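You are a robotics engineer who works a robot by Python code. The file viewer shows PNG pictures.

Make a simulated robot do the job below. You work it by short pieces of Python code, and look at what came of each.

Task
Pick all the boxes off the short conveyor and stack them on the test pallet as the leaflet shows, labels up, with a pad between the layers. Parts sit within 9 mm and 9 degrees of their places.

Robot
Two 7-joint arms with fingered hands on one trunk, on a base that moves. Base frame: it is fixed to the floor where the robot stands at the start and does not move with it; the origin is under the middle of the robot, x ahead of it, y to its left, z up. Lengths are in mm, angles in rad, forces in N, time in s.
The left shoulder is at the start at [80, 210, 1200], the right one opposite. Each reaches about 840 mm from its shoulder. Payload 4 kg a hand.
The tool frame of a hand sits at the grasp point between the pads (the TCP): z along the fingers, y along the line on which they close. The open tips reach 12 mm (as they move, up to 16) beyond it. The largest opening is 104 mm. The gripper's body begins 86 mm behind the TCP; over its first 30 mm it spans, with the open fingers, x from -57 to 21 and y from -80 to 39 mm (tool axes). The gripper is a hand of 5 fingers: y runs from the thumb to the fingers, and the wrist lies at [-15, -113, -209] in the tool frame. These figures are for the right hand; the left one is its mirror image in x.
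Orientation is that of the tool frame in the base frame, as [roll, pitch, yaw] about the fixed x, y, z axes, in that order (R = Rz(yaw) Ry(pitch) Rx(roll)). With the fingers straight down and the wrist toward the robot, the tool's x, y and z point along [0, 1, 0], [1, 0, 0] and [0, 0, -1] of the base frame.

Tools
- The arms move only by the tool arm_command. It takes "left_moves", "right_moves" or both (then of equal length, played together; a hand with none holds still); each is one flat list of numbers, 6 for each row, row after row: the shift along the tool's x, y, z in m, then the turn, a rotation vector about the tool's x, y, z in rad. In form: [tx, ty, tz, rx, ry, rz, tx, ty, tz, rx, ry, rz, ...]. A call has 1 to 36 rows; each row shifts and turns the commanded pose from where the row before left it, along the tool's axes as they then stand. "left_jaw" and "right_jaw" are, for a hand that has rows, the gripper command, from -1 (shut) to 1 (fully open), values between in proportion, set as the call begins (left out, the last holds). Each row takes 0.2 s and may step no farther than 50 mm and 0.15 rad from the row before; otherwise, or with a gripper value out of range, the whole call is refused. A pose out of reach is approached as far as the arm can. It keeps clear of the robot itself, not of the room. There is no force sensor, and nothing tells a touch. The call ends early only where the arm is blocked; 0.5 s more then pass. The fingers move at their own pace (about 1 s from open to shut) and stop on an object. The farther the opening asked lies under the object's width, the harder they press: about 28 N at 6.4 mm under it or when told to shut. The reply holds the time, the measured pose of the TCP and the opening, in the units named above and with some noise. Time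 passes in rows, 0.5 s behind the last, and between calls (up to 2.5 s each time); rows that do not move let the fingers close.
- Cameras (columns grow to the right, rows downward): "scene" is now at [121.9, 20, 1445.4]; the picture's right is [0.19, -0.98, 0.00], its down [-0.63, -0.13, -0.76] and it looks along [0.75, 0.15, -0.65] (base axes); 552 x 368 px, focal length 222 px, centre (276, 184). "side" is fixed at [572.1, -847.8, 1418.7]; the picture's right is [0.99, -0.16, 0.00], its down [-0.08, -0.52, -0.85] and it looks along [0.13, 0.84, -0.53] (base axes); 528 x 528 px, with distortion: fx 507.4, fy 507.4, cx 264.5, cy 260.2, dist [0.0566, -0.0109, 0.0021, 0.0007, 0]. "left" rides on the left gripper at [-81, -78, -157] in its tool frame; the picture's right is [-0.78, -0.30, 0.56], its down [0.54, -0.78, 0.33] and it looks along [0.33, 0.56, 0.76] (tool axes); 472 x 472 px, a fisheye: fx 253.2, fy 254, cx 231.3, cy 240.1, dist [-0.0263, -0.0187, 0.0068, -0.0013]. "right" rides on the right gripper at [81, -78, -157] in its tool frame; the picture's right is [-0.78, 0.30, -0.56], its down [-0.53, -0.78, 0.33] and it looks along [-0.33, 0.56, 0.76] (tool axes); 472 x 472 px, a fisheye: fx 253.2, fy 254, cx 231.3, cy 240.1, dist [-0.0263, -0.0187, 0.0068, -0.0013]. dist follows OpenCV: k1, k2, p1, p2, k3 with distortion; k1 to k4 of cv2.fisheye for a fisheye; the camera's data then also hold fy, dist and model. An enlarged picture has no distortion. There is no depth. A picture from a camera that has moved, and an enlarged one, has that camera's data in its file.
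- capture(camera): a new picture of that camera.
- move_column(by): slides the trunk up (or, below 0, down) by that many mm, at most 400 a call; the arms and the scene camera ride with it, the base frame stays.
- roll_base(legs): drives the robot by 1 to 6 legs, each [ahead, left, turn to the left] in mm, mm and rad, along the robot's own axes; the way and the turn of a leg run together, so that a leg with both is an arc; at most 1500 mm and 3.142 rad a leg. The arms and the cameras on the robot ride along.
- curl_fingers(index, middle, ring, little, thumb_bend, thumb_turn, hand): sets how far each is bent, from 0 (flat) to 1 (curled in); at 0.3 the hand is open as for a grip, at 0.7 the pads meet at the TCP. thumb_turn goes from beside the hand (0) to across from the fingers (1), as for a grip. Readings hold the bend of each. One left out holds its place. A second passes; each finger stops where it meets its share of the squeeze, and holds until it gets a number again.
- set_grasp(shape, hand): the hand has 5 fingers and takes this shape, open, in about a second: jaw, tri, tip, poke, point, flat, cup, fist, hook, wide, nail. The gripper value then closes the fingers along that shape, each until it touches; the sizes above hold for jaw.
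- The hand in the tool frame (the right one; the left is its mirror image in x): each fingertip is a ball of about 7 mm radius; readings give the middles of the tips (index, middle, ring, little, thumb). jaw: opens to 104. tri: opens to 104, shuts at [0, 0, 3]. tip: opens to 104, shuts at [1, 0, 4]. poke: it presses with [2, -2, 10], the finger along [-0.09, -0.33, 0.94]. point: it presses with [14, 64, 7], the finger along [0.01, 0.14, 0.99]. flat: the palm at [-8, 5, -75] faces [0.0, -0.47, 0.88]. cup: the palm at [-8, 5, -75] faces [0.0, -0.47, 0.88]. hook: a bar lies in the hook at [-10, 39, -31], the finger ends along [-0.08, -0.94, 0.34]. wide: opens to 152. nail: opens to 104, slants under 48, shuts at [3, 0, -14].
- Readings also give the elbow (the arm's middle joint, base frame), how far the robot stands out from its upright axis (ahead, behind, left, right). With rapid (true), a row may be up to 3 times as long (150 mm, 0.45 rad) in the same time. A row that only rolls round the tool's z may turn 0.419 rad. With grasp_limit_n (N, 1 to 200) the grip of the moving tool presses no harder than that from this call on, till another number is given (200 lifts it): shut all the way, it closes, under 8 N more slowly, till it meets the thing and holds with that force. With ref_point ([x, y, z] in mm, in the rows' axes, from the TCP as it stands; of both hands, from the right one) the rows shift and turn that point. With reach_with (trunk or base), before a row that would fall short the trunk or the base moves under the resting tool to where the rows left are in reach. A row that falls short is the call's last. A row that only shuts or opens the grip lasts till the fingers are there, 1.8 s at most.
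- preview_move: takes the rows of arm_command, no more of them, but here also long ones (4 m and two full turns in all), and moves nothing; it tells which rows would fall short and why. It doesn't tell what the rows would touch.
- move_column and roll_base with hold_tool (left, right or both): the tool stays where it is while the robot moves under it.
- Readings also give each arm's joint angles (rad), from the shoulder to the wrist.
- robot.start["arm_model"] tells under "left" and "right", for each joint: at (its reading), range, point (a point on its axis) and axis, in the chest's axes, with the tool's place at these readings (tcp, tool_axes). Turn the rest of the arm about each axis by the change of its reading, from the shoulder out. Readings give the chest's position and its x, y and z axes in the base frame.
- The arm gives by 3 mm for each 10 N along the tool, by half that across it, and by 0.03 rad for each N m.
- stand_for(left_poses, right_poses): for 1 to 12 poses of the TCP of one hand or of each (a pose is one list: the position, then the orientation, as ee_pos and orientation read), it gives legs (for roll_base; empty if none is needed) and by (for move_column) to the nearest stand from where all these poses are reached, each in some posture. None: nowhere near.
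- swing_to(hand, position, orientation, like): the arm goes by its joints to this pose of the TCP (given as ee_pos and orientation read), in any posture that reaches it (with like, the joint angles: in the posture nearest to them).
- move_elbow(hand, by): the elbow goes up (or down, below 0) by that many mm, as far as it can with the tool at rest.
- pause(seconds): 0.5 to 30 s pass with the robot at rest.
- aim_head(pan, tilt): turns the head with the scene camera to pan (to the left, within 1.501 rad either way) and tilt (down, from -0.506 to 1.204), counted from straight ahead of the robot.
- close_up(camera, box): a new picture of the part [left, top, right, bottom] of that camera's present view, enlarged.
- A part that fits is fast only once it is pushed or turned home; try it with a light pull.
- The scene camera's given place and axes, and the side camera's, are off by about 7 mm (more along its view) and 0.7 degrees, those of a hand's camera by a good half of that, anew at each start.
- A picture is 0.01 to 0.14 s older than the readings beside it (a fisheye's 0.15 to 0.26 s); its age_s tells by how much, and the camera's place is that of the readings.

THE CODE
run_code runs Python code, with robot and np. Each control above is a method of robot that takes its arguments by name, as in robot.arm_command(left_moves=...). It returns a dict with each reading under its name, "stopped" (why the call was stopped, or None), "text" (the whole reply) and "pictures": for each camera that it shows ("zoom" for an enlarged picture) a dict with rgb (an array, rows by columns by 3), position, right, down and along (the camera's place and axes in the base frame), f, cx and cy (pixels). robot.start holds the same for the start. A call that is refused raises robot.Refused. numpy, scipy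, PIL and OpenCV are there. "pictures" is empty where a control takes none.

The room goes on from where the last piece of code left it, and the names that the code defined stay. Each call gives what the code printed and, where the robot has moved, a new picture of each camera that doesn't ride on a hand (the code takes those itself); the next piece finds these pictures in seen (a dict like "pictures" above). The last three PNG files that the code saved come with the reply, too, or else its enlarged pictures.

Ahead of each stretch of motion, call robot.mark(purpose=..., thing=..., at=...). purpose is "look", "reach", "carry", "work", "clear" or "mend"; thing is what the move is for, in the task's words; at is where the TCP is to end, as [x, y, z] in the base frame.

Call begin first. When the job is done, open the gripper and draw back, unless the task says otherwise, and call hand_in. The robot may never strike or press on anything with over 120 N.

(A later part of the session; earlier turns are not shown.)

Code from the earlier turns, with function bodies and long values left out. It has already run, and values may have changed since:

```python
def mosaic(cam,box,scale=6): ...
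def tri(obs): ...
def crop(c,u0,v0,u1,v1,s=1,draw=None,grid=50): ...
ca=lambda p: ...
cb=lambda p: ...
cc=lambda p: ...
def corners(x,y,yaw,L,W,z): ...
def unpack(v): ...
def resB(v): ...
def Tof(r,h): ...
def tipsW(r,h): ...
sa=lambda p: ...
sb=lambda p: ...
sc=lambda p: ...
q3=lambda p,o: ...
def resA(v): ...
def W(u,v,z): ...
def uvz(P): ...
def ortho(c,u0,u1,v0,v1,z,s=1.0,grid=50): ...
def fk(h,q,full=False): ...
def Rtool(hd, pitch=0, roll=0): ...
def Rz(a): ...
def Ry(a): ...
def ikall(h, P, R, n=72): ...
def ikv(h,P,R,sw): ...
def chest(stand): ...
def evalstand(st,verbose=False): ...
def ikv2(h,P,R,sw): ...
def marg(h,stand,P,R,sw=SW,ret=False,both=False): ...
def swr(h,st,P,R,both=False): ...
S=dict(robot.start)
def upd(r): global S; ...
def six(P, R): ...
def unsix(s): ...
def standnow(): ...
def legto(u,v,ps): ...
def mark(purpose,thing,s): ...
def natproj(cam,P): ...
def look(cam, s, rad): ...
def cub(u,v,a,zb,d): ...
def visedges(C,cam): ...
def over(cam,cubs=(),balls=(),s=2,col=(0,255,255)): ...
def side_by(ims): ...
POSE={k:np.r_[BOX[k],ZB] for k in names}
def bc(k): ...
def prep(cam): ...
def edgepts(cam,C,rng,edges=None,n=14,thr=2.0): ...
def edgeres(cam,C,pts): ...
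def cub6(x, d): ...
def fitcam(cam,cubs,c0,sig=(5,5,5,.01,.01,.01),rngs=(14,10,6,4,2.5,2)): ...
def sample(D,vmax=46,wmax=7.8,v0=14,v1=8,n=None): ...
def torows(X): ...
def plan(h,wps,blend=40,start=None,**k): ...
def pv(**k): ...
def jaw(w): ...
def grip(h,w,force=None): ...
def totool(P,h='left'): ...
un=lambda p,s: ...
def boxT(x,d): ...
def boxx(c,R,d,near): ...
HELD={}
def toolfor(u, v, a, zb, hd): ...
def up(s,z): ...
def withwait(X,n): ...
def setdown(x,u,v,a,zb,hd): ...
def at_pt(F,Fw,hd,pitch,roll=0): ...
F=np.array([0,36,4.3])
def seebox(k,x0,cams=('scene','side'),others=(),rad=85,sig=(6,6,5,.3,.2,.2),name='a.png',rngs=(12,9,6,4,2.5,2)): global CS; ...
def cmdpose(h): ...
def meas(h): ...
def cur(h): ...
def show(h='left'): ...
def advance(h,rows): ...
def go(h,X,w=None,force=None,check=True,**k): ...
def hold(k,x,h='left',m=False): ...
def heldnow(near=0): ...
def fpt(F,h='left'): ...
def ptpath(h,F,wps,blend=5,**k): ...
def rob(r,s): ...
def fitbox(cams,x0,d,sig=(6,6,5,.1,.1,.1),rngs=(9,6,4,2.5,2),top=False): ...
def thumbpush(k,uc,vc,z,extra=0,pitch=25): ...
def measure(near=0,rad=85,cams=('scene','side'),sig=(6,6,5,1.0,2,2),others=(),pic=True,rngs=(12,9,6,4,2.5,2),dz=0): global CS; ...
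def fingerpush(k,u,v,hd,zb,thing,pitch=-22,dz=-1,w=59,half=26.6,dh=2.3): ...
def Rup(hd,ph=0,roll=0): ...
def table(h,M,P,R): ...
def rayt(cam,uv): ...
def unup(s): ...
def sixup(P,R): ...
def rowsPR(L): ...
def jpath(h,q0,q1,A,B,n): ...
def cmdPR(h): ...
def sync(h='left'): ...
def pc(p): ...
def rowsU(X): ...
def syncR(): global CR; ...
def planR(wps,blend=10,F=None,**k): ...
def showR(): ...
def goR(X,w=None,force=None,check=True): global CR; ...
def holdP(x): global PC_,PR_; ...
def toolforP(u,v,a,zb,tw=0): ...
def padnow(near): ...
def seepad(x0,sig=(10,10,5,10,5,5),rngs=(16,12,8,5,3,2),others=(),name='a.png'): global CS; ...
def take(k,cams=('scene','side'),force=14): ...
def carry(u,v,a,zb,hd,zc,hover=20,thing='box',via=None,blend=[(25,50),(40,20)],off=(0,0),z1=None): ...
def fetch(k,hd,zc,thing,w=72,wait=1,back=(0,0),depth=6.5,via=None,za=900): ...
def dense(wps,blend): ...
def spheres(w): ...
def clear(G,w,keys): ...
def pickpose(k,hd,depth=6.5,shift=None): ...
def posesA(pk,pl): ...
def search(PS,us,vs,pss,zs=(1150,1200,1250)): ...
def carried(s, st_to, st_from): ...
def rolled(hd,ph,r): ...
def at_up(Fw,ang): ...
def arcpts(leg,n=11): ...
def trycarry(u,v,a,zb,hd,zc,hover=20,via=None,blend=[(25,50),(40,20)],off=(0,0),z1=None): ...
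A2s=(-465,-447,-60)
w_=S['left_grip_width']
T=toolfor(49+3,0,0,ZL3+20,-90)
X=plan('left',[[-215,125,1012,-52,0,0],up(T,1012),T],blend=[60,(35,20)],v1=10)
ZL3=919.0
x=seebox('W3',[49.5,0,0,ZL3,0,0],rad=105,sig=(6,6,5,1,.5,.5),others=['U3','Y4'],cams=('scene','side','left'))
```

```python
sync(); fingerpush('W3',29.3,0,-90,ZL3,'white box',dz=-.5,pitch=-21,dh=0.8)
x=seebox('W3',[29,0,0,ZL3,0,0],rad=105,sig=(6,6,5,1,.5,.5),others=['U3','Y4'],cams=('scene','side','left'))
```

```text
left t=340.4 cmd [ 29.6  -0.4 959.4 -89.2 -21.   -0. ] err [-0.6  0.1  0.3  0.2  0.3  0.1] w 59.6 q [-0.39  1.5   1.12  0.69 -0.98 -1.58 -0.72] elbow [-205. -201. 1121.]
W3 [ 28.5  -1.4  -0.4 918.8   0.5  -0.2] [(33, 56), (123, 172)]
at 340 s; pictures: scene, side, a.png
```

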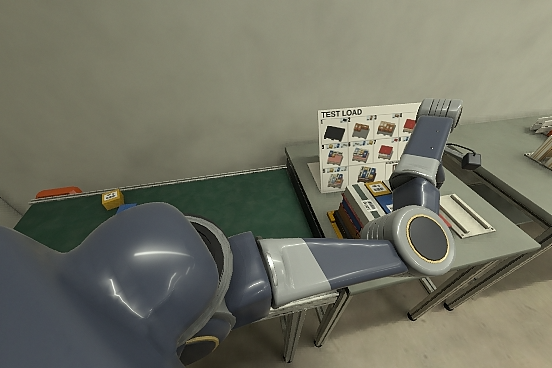

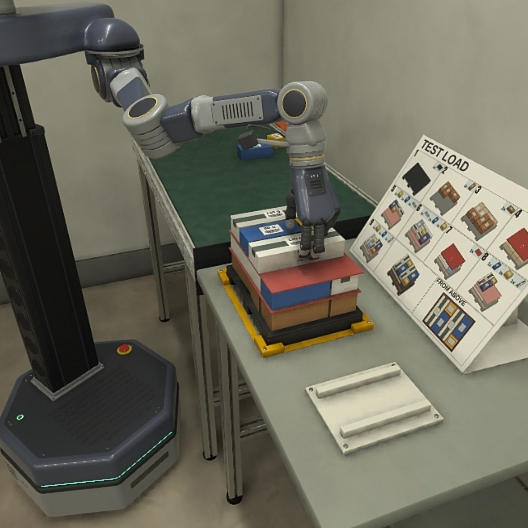

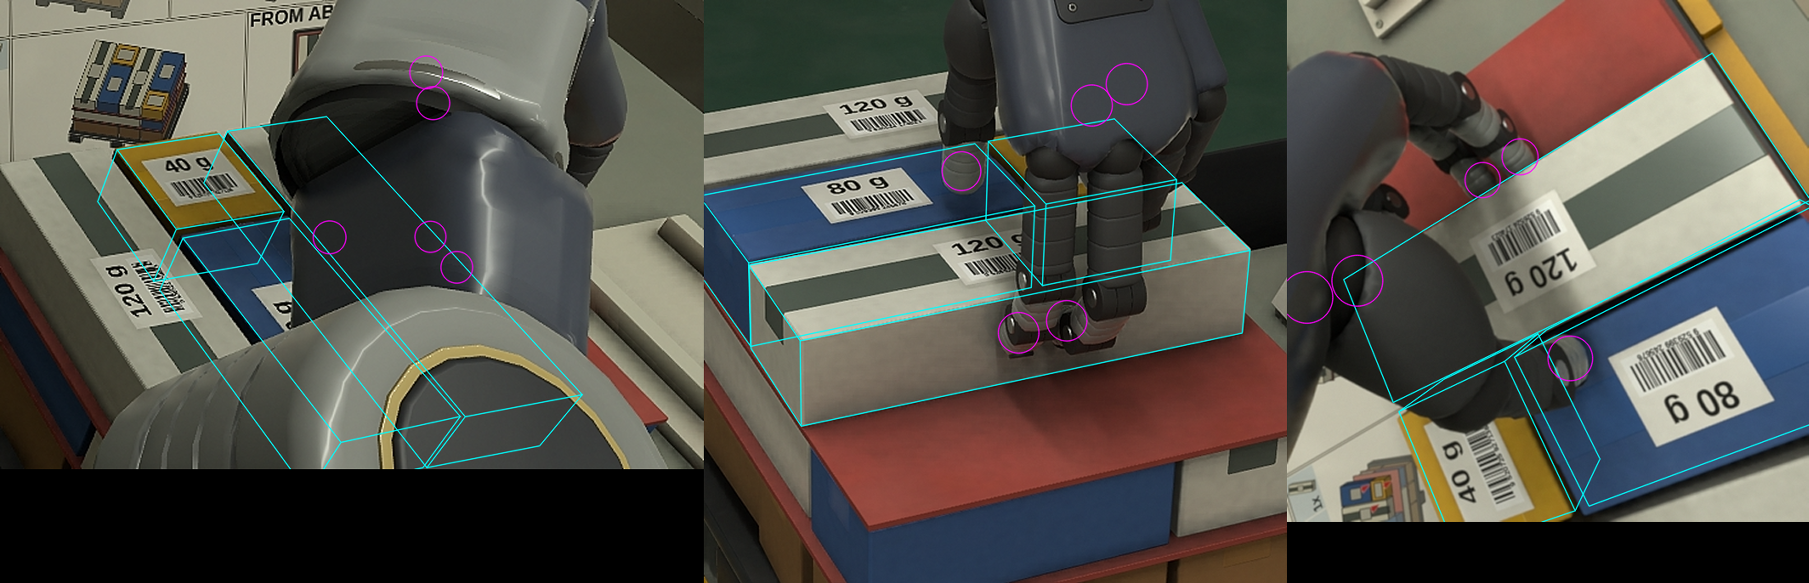

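```python
POSE['W3'][3]=ZL3
sync()
def tryfetch(k,hd,zc,back=(0,0),depth=6.5,via=None,za=900):
    G=pickpose(k,hd,depth); s=cur('left')
    s1=up(s,zc); s1[:2]+=back
    wps=[s1]+(via or [])+[up(G,za),G]
    X=plan('left',wps,blend=[(15,50)]+[60]*len(via or [])+[(40,22)],v1=10,v0=14); print(len(X)-1); print(X[::2,:4].round(0).tolist())
    return pv(left_moves=torows(X))
print(tryfetch('Y3',18,1005,back=(4,0),via=[[-200,85,1005,-60,0,0]]))
print(POSE['U2'],POSE['Y3'])
```

```text
27
[[30.0, -0.0, 959.0, -89.0], [28.0, 2.0, 999.0, -89.0], [-51.0, 31.0, 1005.0, -79.0], [-135.0, 61.0, 1005.0, -68.0], [-219.0, 92.0, 1001.0, -58.0], [-302.0, 122.0, 989.0, -48.0], [-385.0, 152.0, 976.0, -39.0], [-468.0, 181.0, 963.0, -29.0], [-551.0, 211.0, 950.0, -19.0], [-634.0, 241.0, 937.0, -10.0], [-717.0, 271.0, 924.0, -0.0], [-800.0, 301.0, 911.0, 9.0], [-872.0, 327.0, 887.0, 18.0], [-874.0, 328.0, 839.0, 18.0]]
True
[-806.198  215.675   -4.126  800.6  ] [-873.367  326.392  107.763  800.6  ]
at 340 s; pictures: scene, side
```

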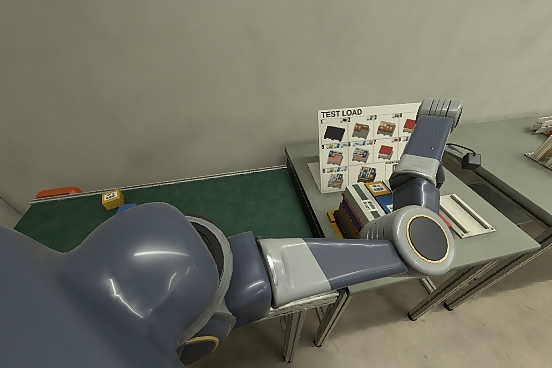

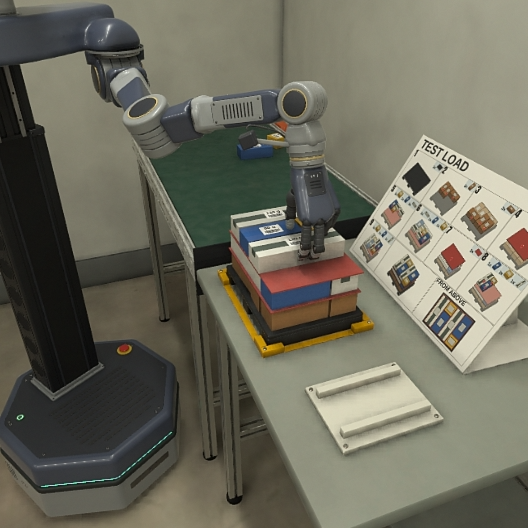

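```python
fetch('Y3',18,1005,'yellow box',w=70,wait=0,back=(4,0),via=[[-200,85,1005,-60,0,0]])
old=POSE['Y3'].copy()
x=seebox('Y3',np.r_[old,0,0],cams=('left','side','scene'),rad=80,others=['U2']); print(old)
POSE['Y3']=(old+POSE['Y3'])/2
for k,p0 in (('U3',[-28,-30,0]),('Y4',[-28.5,57,90]),('W4',[-86.5,0,0]),('W3',[28.5,-1,0])):
    x=seebox(k,p0+[ZL3+.3,0,0],rad=115,sig=(6,6,5,1,.5,.5),name='b.png',others=[j for j in ('U3','Y4','W4','W3') if j!=k],rngs=(4,3,2.5,2))
```

```text
27 rows
left t=346.9 cmd [-873.7  327.5  828.7   17.8   -0.     0. ] err [ 1.   1.1 -1.   0.2  0.1 -0.1] w 70.0 q [ 1.48  1.31  1.37  0.48 -0.84 -0.92 -0.77] elbow [-606.   47. 1075.]
Y3 [-874.1  324.5  107.6  800.4    0.    -0. ] [(108, 118), (21, 56)]
[-873.367  326.392  107.763  800.6  ]
U3 [-28.5 -30.    0.9 919.4   0.4  -0.1] [(72, 107), (115, 126)]
Y4 [-29.1  57.   90.1 919.5  -0.1  -0.2] [(50, 59), (48, 70)]
W4 [-87.1   0.4   0.2 919.5   0.5  -0.1] [(104, 155), (120, 145)]
W3 [ 29.4  -1.8  -0.2 919.4   0.4  -0.2] [(94, 144), (149, 178)]
at 347 s; pictures: scene, side, a.png, b.png
```

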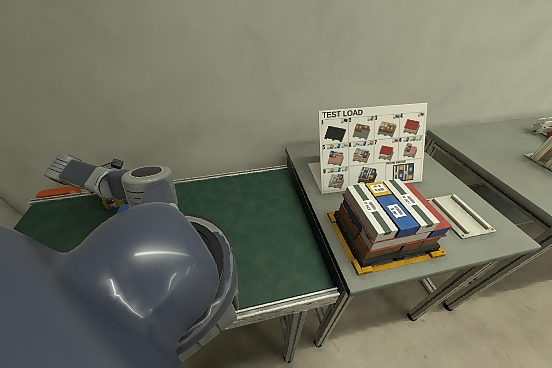

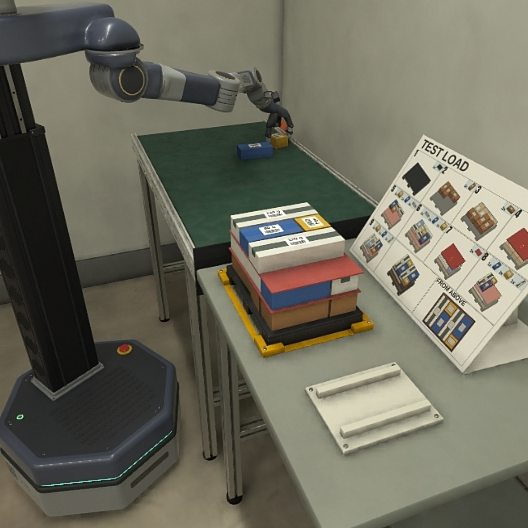

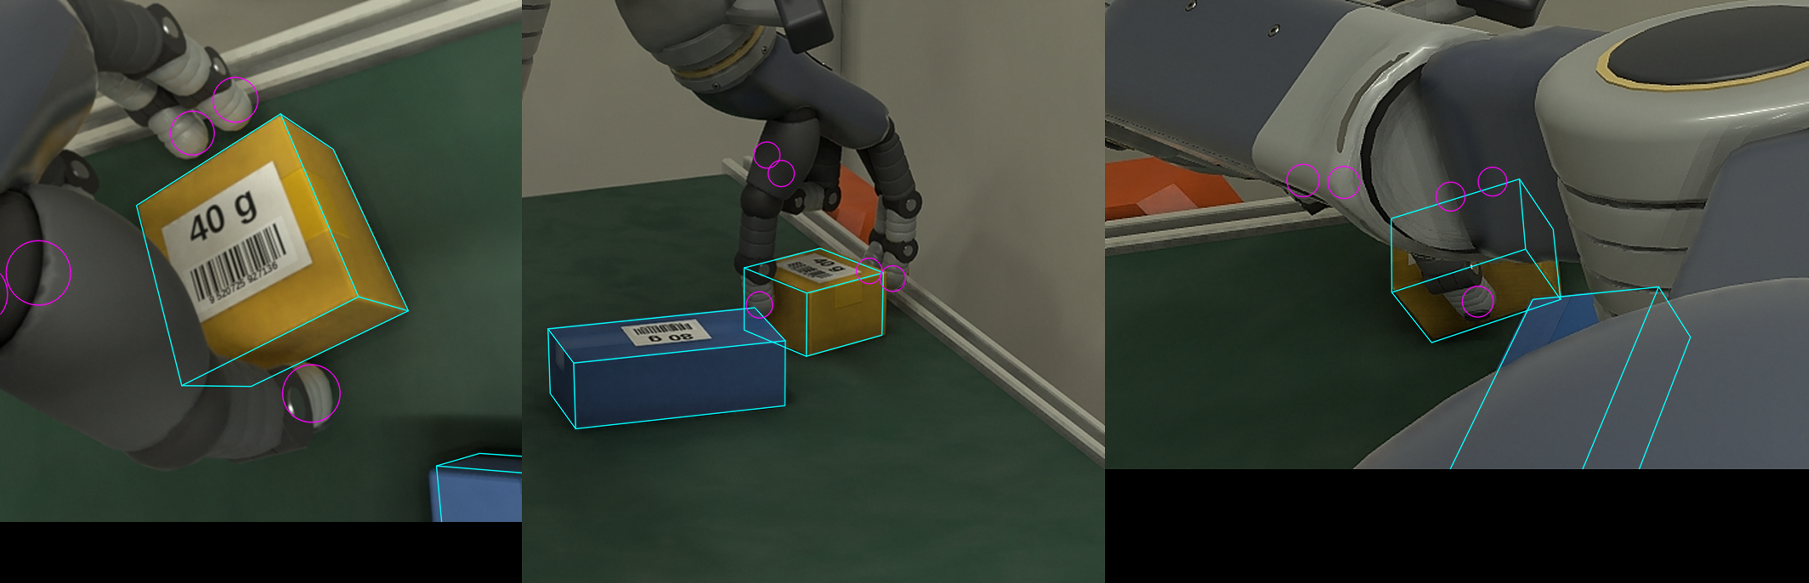

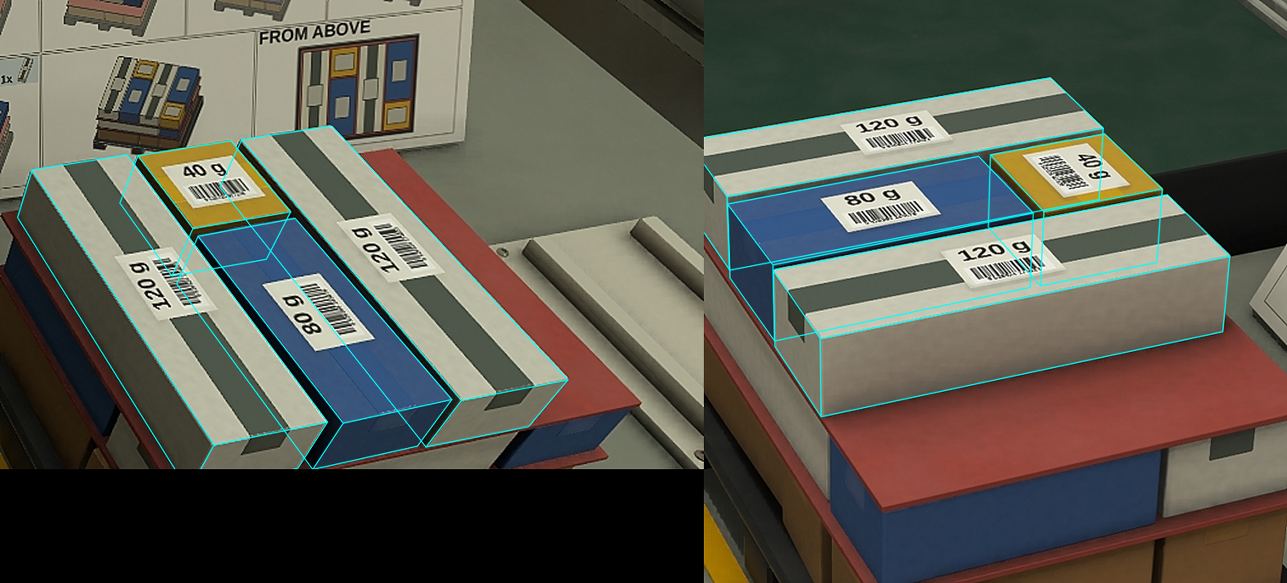

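```python
for k in ('U3','Y4','W4','W3'): POSE[k][3]=ZL3
take('Y3',cams=('left','side'))
print('carry from here',trycarry(87,-58,90,ZL3,0,1010,z1=905,off=(6,0),via=[[-230,60,1008,6,0,0]]))
now=standnow(); A3s=np.array([-390,-478,-62,now[3]])
G=pickpose('U2',86); print(G)
s=cur('left')
for nm,st in (('here',now),('A3s',A3s)):
    g=carried(G,st,now); gu=up(g,900)
    X=plan('left',[up(s,905),gu,g],blend=20); print(nm,g.round(0),len(X)-1,pv(left_moves=torows(X)))
```

```text
left t=348.2 cmd [-873.7  327.5  828.7   17.8   -0.     0. ] err [ 0.7  0.9 -1.1  0.2  0.  -0.1] w 48.8 q [ 1.48  1.31  1.37  0.48 -0.84 -0.92 -0.77] elbow [-608.   48. 1074.]
[[-8.5, 31.1, 3.9], [9.0, 30.3, 4.0], [24.5, -6.6, -56.9], [35.4, -7.8, -63.1], [-0.6, -33.9, 3.8]] [0.52, 0.52, 0.96, 0.97, 0.51, 1.0]
pred [-873.7  325.4  107.7  800.5    0.     0. ] fit [-875.9  324.9  107.8  800.4    0.1   -0. ] [(83, 106), (16, 50)]
in hand [ 3.9 -2.5  9.7]
28 rows
[[-874.0, 328.0, 829.0, 18.0], [-874.0, 328.0, 872.0, 18.0], [-814.0, 303.0, 915.0, 17.0], [-730.0, 268.0, 928.0, 15.0], [-646.0, 233.0, 941.0, 14.0], [-562.0, 198.0, 955.0, 12.0], [-479.0, 163.0, 968.0, 11.0], [-395.0, 128.0, 982.0, 9.0], [-311.0, 94.0, 995.0, 7.0], [-226.0, 59.0, 1006.0, 6.0], [-140.0, 28.0, 1009.0, 4.0], [-54.0, -2.0, 1009.0, 3.0], [33.0, -33.0, 1010.0, 1.0], [96.0, -55.0, 997.0, 0.0], [97.0, -56.0, 966.0, 0.0]]
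carry from here True
[-807.395  215.761  828.7     85.874    0.       0.   ]
here [-807.  216.  829.   86.   -0.    0.] 16 True
A3s [-906.  232.  829.   88.   -0.    0.] 16 True
at 348 s; pictures: scene, side, a.png
```

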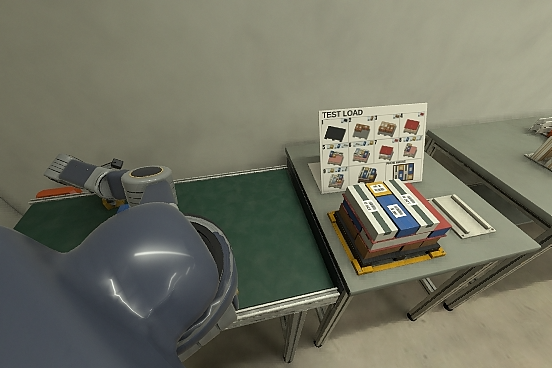

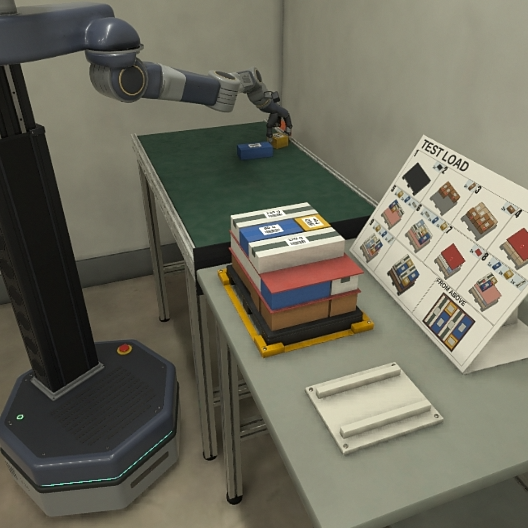

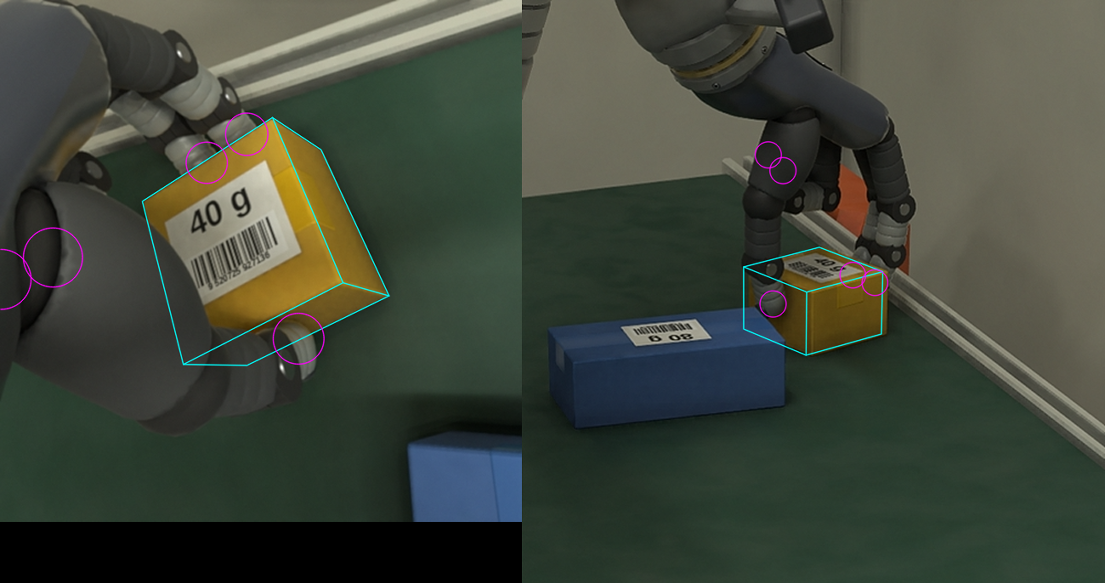

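```python
now=standnow()
def chain(st,wps):
    X=[cur('left'),up(cur('left'),905)]+[carried(np.array(w,float),st,now) for w in wps]
    r=robot.preview_move(left_moves=torows(np.array(X))); print(st[:3],[(a,b) for a,b in r.items() if 'short' in a] or 'ok')
    return r
pushA=at_pt(F,np.array([142.5,29,942]),-89,-21); pushB=at_pt(F,np.array([119.4,29,942]),-89,-21); print(pushA.round(0),pushB.round(0))
wps=[[-650,230,940,12,0,0],[-230,60,1008,6,0,0],[95,-56,1010,0,0,0],[89,-56,946,0,0,0],[89,-56,1005,0,0,0],[-230,60,1003,30,0,0],[-807,216,900,86,0,0],G,up(G,905),[-530,180,960,20,0,0],[-230,110,1010,-40,0,0],[108,33,1010,-90,0,0],[107,29,946,-90,0,0],pushA,pushB,up(pushB,1010)]
for st in ([-390,-478,-62],[-375,-481,-62],[-360,-484,-62],[-360,-484,-58],[-345,-486,-60]):
    r=chain(np.r_[st,now[3]],wps)
print(r['text'])
```

```text
[110.  28. 959. -89. -21.   0.] [ 87.  28. 959. -89. -21.   0.]
[-390. -478.  -62.] ok
[-375. -481.  -62.] ok
[-360. -484.  -62.] ok
[-360. -484.  -58.] ok
[-345. -486.  -60.] ok
every row is in reach
left fingertips at the last pose, as now bent (base frame): [[810.0, -11.0, 995.0], [828.0, -7.0, 995.0], [841.0, 9.0, 1065.0], [852.0, 11.0, 1071.0], [806.0, 50.0, 1019.0]]
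at 348 s; pictures: scene, side
```

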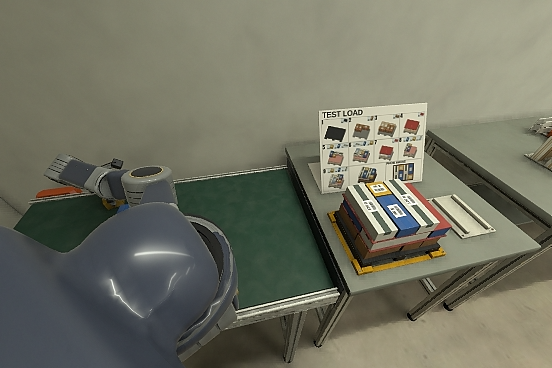

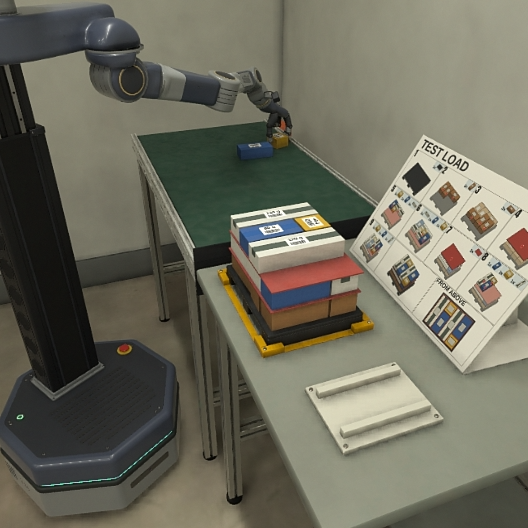

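```python
A3s=(-362,-484,-60)
s=cur('left')
X=plan('left',[up(s,905),[-700,255,935,14,0,0]],blend=[(25,45)],v1=14); print(len(X)-1)
mark('carry','yellow box',toolfor(87,-58,90,ZL3,0)); go('left',X)
r=upd(robot.roll_base(legs=[legto(*A3s)])); print(standnow(), r['stopped'])
sync(); syncR()
T=toolfor(87+7,-58,90,ZL3+20,0)
X=plan('left',[[-220,70,1010,6,0,0],up(T,1010),T],blend=[60,(35,20)],v1=10); print(len(X)-1)
go('left',X)
x=measure(near=90,dz=-.5,rad=80,cams=('scene','side'),others=['W3'])
```

```text
8
left t=350.3 cmd [-700.  255.  935.   14.   -0.    0.] err [-0.7  0.2  1.   0.1  0.1 -0. ] w 47.0 q [ 0.78  1.39  1.41  1.51 -0.85 -1.35 -0.98] elbow [-405.   56. 1095.]
[-366.133 -479.605  -60.    1152.8  ] None
resync [102.29 -35.5    0.03   0.16   0.08  -0.07]
resync [103.14 -36.5    0.    -0.    -0.    -0.01]
21
left t=357.3 cmd [ 97.8 -55.5 966.    0.2   0.   -0.1] err [ 0.4 -2.1 -0.4  0.2  0.1 -0.3] w 45.1 q [-0.8   1.29  0.99  1.12 -1.54 -1.5   0.84] elbow [-128. -356. 1062.]
pred [ 94.  -58.   90.  938.5  -0.    0. ] fit [ 97.2 -59.4  89.5 938.2   0.1  -0.4] [(79, 107), (129, 137)]
at 357 s; pictures: scene, side, a.png
```

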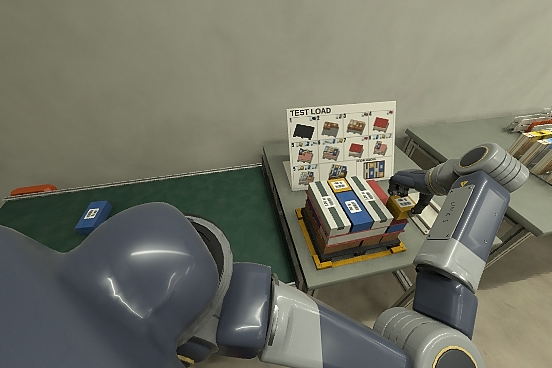

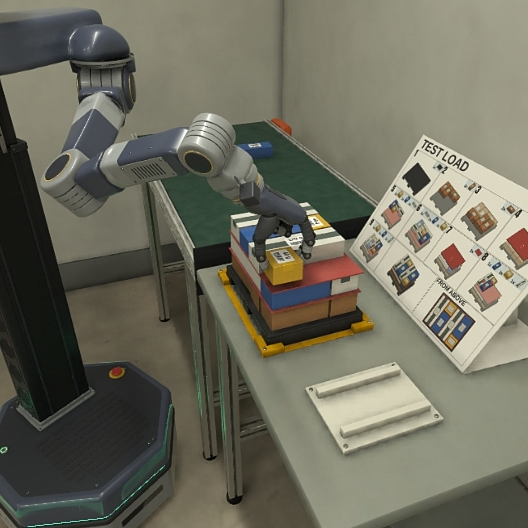

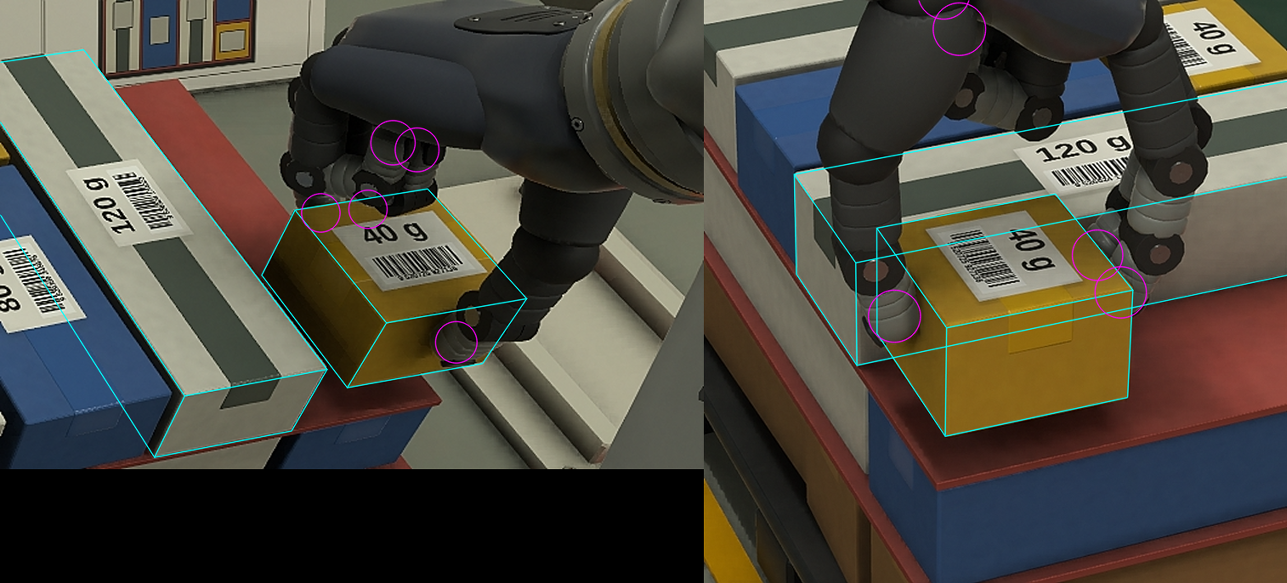

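```python
x[4:]*=.5; setdown(x,87,-58.2,90,ZL3,0)
x=seebox('Y3',[87,-58,90,ZL3,0,0],rad=80,sig=(6,6,5,1,.5,.5),others=['W3'])
print(tryfetch('U2',86,1003,via=[[-230,45,1003,30,0,0]]))
```

```text
left t=358.4 cmd [ 87.6 -54.4 946.5   0.7   0.1  -0.3] err [0.3 0.2 0.8 0.2 0.1 0.2] w 45.1 q [-0.82  1.24  1.01  1.17 -1.51 -1.48  0.84] elbow [-132. -357. 1047.]
Y3 [ 87.4 -57.   90.2 919.2  -0.1  -0.2] [(58, 80), (122, 141)]
26
[[88.0, -54.0, 946.0, 1.0], [87.0, -54.0, 989.0, 1.0], [8.0, -30.0, 1003.0, 8.0], [-79.0, -2.0, 1003.0, 16.0], [-166.0, 25.0, 1003.0, 24.0], [-253.0, 52.0, 998.0, 32.0], [-340.0, 77.0, 983.0, 41.0], [-426.0, 103.0, 968.0, 49.0], [-512.0, 128.0, 953.0, 57.0], [-599.0, 154.0, 937.0, 66.0], [-685.0, 180.0, 922.0, 74.0], [-771.0, 205.0, 906.0, 82.0], [-807.0, 216.0, 859.0, 86.0], [-807.0, 216.0, 829.0, 86.0]]
True
at 358 s; pictures: scene, side, a.png
```

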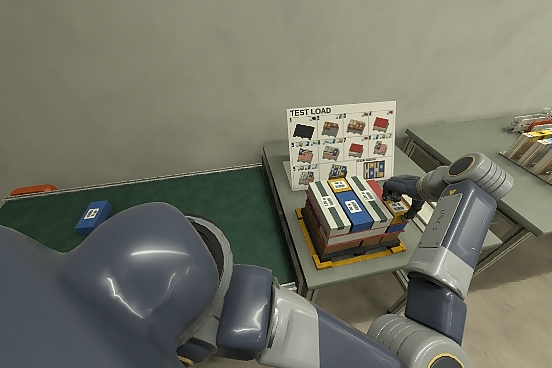

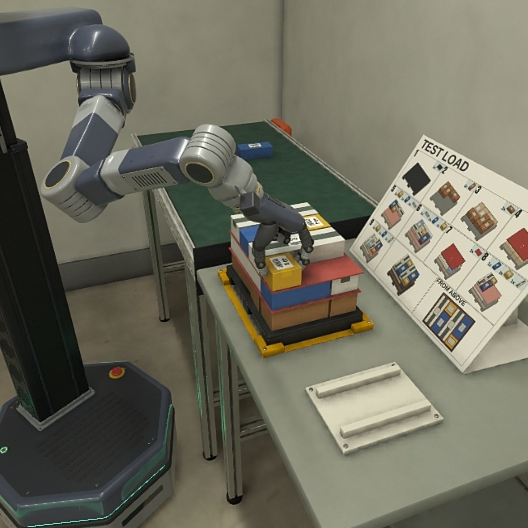

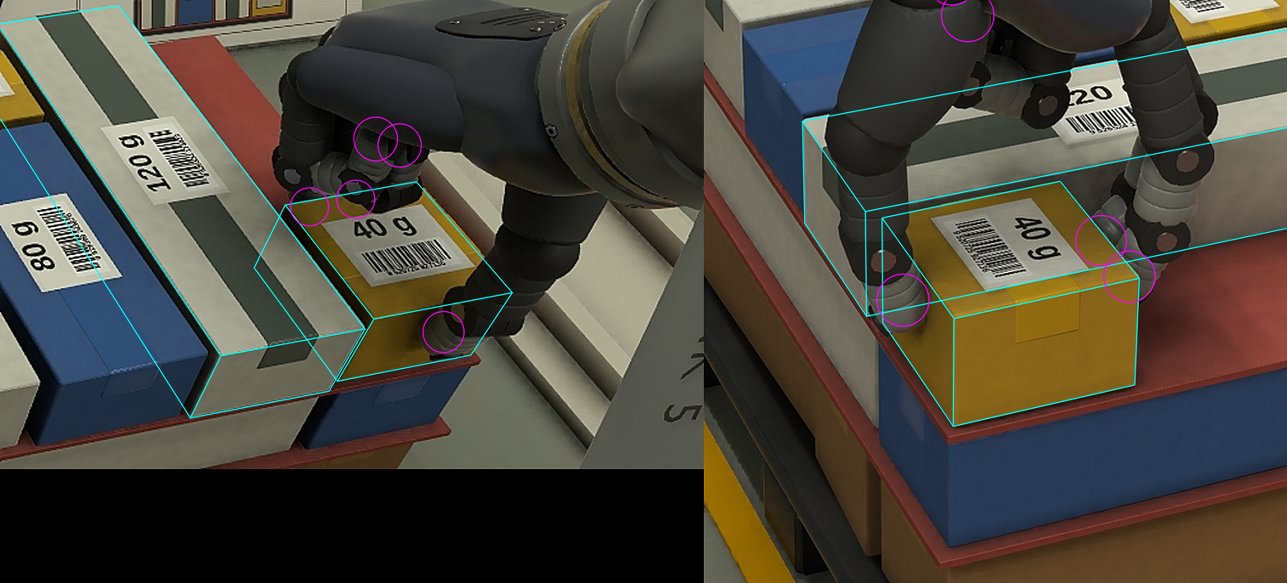

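```python
POSE['Y3'][3]=ZL3
fetch('U2',86,1005,'blue box',w=70,wait=2,via=[[-230,55,1005,28,0,0]])
old=POSE['U2'].copy()
x=seebox('U2',np.r_[old,0,0],cams=('left','side','scene'),rad=90); print(old)
POSE['U2']=(old+POSE['U2'])/2
for k,p0 in (('W3',[29,-1.5,0]),('Y3',[87,-57,90])):
    x=seebox(k,p0+[ZL3+.3,0,0],rad=115,sig=(6,6,5,1,.5,.5),name='b.png',others=[j for j in ('U3','Y4','W4','W3','Y3') if j!=k],rngs=(4,3,2.5,2))
```

```text
28 rows
left t=365.8 cmd [-807.4  215.8  828.7   85.9   -0.     0. ] err [ 0.4  1.2  1.7 -0.3 -0.3  0.1] w 70.5 q [ 1.3   1.24  1.24  0.67 -1.54 -1.    0.74] elbow [-451.   17. 1050.]
U2 [-805.8  216.2   -4.3  800.6    0.     0. ] [(100, 141), (58, 118)]
[-806.198  215.675   -4.126  800.6  ]
W3 [ 29.2  -1.5  -0.2 919.2   0.4  -0.2] [(97, 141), (127, 172)]
Y3 [ 87.8 -57.   90.5 919.3  -0.1  -0.2] [(49, 73), (82, 108)]
at 366 s; pictures: scene, side, a.png, b.png
```

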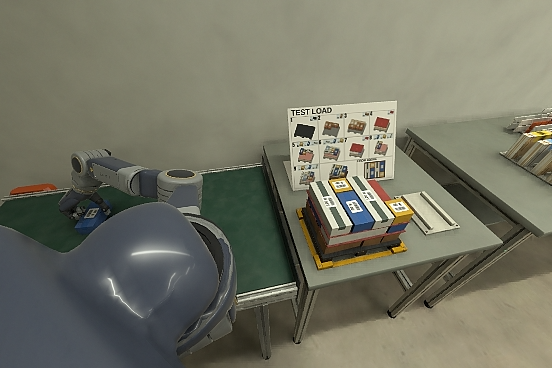

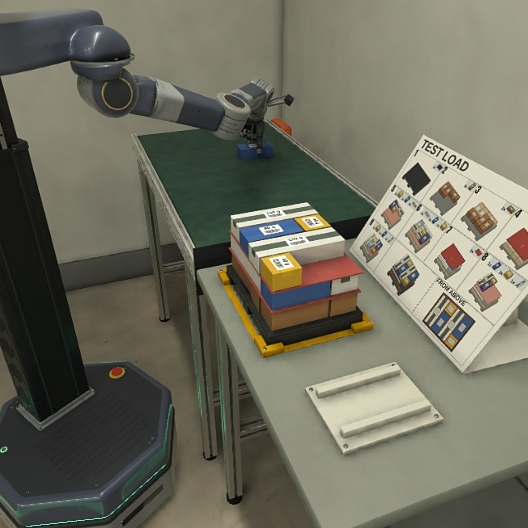

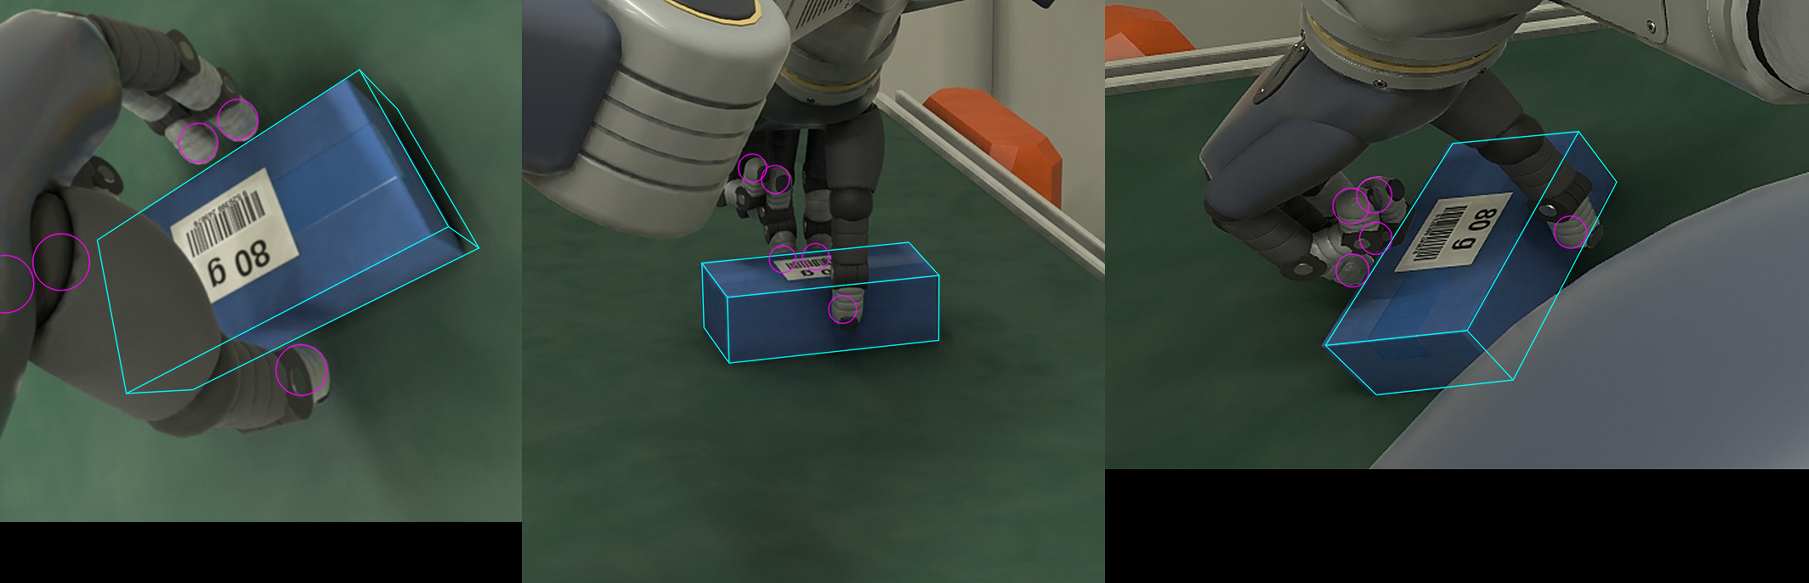

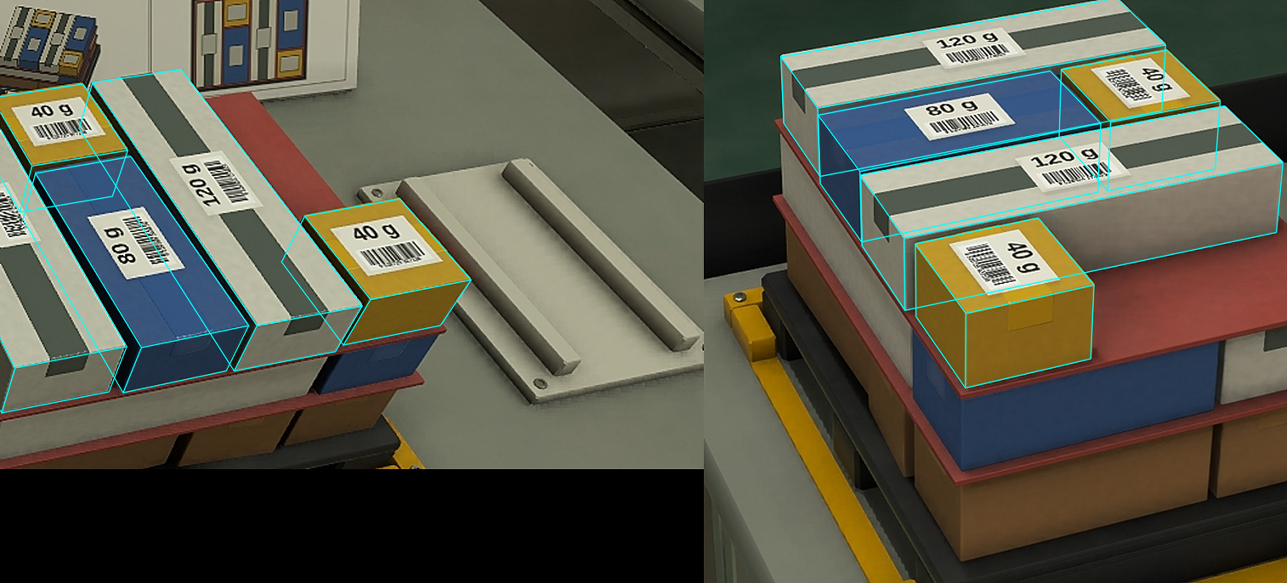

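```python
for k in ('W3','Y3'): POSE[k][3]=ZL3
take('U2',cams=('scene','side'))
w_=S['left_grip_width']
if 43<w_<52 and np.abs(HELD['c']-[0,0,10.5]).max()<5.5:
    via=[[-230,115,1012,-32,0,0]]
    if trycarry(106,29.3,0,ZL3,-90,1012,z1=905,off=(3,7),via=via,blend=[(25,50),(35,20)]):
        sync(); T=toolfor(109,36.3,0,ZL3+20,-90); s=cur('left')
        X=plan('left',[up(s,905)]+via+[up(T,1012),T],blend=[(25,50),60,(35,20)],v1=10)
        mark('carry','blue box',toolfor(87,29,0,ZL3,-90)); go('left',X)
        x=measure(near=0,dz=-.5,rad=95,cams=('scene','side'),others=['W3','Y3'])
```

```text
left t=367.5 cmd [-807.4  215.8  828.7   85.9   -0.     0. ] err [ 0.4  1.2  1.6 -0.3 -0.1  0.1] w 47.0 q [ 1.3   1.24  1.24  0.67 -1.54 -1.    0.74] elbow [-451.   17. 1050.]
[[-8.9, 30.1, 5.1], [7.7, 29.7, 4.1], [25.5, -6.9, -59.9], [37.0, -7.1, -66.8], [-0.1, -32.3, 2.7]] [0.52, 0.52, 0.98, 1.0, 0.51, 1.0]
resync [ 0.37 -0.16  1.03  0.06  0.06  0.02]
pred [-806.   216.    -4.2  800.6   -0.     0. ] fit [-806.2  215.9   -4.6  800.6    0.1   -0.1] [(87, 109), (101, 118)]
in hand [ 1.  -0.9 12.4]
28 rows
[[-807.0, 216.0, 830.0, 86.0], [-807.0, 216.0, 872.0, 86.0], [-751.0, 206.0, 915.0, 74.0], [-675.0, 193.0, 929.0, 59.0], [-600.0, 180.0, 943.0, 44.0], [-525.0, 166.0, 957.0, 28.0], [-449.0, 153.0, 971.0, 13.0], [-374.0, 140.0, 985.0, -3.0], [-298.0, 127.0, 999.0, -18.0], [-219.0, 112.0, 1010.0, -33.0], [-132.0, 92.0, 1012.0, -49.0], [-43.0, 71.0, 1012.0, -64.0], [45.0, 50.0, 1012.0, -79.0], [109.0, 36.0, 999.0, -90.0], [110.0, 35.0, 969.0, -90.0]]
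left t=374.1 cmd [109.9  35.3 968.7 -89.8  -0.1   0.1] err [-0.6 -0.5  0.6  0.3 -0.1  0.1] w 45.8 q [-0.35  1.44  1.24  1.05 -0.7  -1.51 -1.12] elbow [-101. -230. 1107.]
pred [109.   36.3 180.  938.5  -0.    0. ] fit [108.6  37.1 179.6 939.   -0.8   0.2] [(19, 35), (154, 181)]
at 374 s; pictures: scene, side, a.png
```

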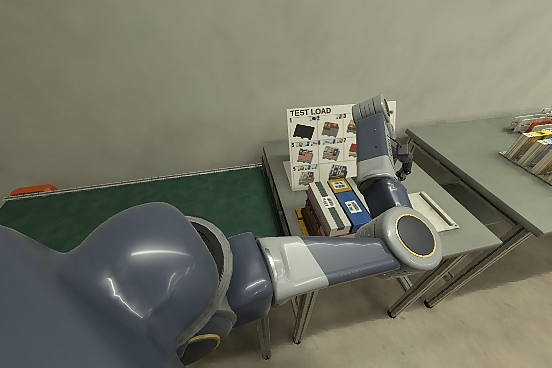

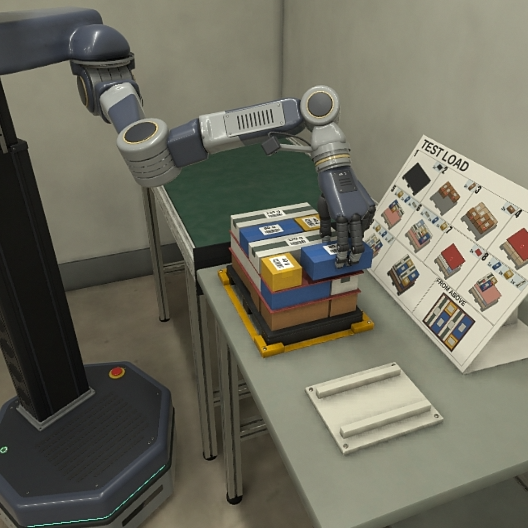

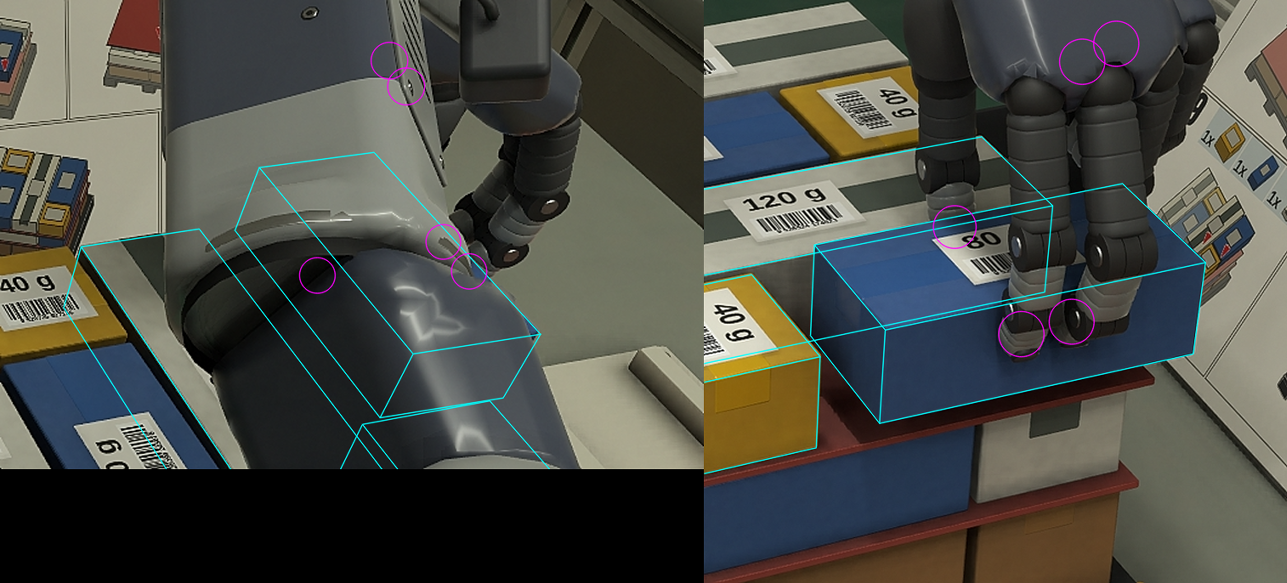

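```python
x[4:]*=.5; setdown(x,106,30.3,0,ZL3,-90)
x=seebox('U2',[106,30.3,0,ZL3,0,0],rad=95,sig=(6,6,5,1,.5,.5),others=['W3','Y3'],cams=('left','side','scene'))
```

```text
left t=375.4 cmd [107.3  28.5 948.4 -89.5   0.2  -0. ] err [-0.8  0.6  0.9 -0.2 -0.1  0.1] w 46.3 q [-0.38  1.4   1.27  1.09 -0.69 -1.48 -1.15] elbow [-106. -235. 1101.]
U2 [104.6  30.6   0.9 918.    0.5  -0.3] [(56, 85), (134, 173)]
at 375 s; pictures: scene, side, a.png
```

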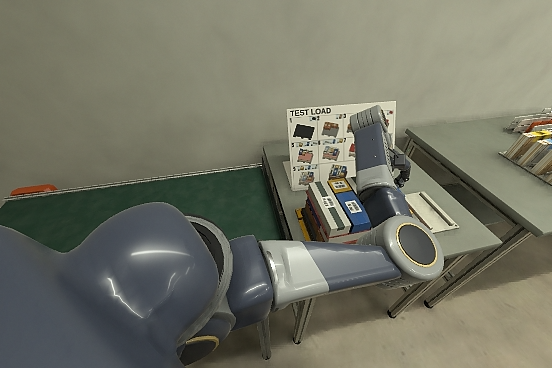

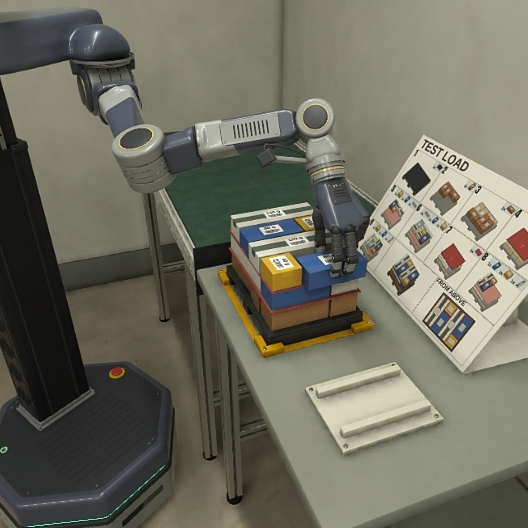

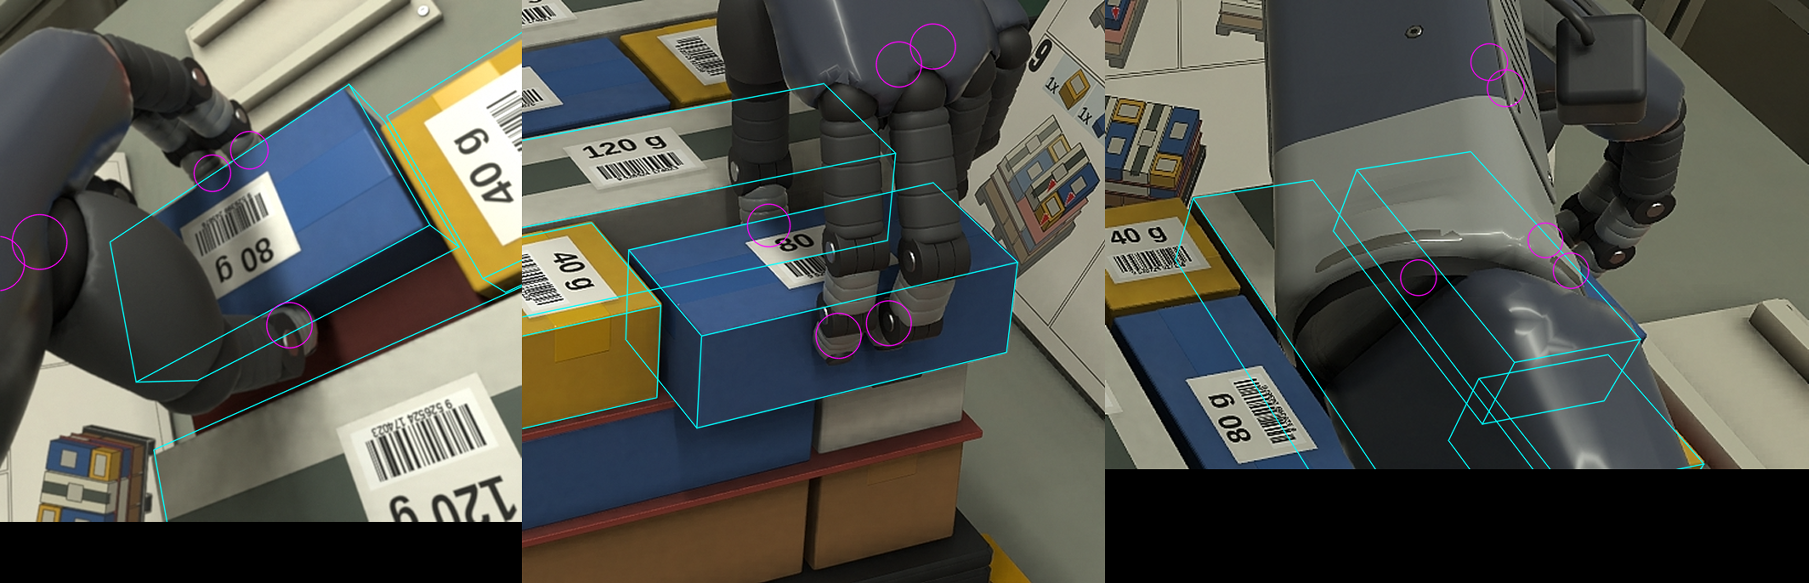

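```python
sync(); fingerpush('U2',87.2,30.3,-90,ZL3,'blue box',dz=-1.5,pitch=-21,dh=0.9)
x=seebox('U2',[87,29.5,0,ZL3,0,0],rad=95,sig=(6,6,5,.5,.5,.5),others=['W3','Y3'],cams=('scene','side','left'))
```

```text
left t=378.7 cmd [ 87.5  29.8 959.6 -89.1 -21.    0. ] err [ 0.5 -1.2 -0.4 -0.1 -0.1  0.1] w 59.6 q [-0.26  1.48  1.11  0.73 -0.94 -1.63 -0.88] elbow [-106. -198. 1121.]
U2 [ 86.5  30.4  -0.3 918.7   0.6  -0.4] [(35, 56), (123, 160)]
at 379 s; pictures: scene, side, a.png
```

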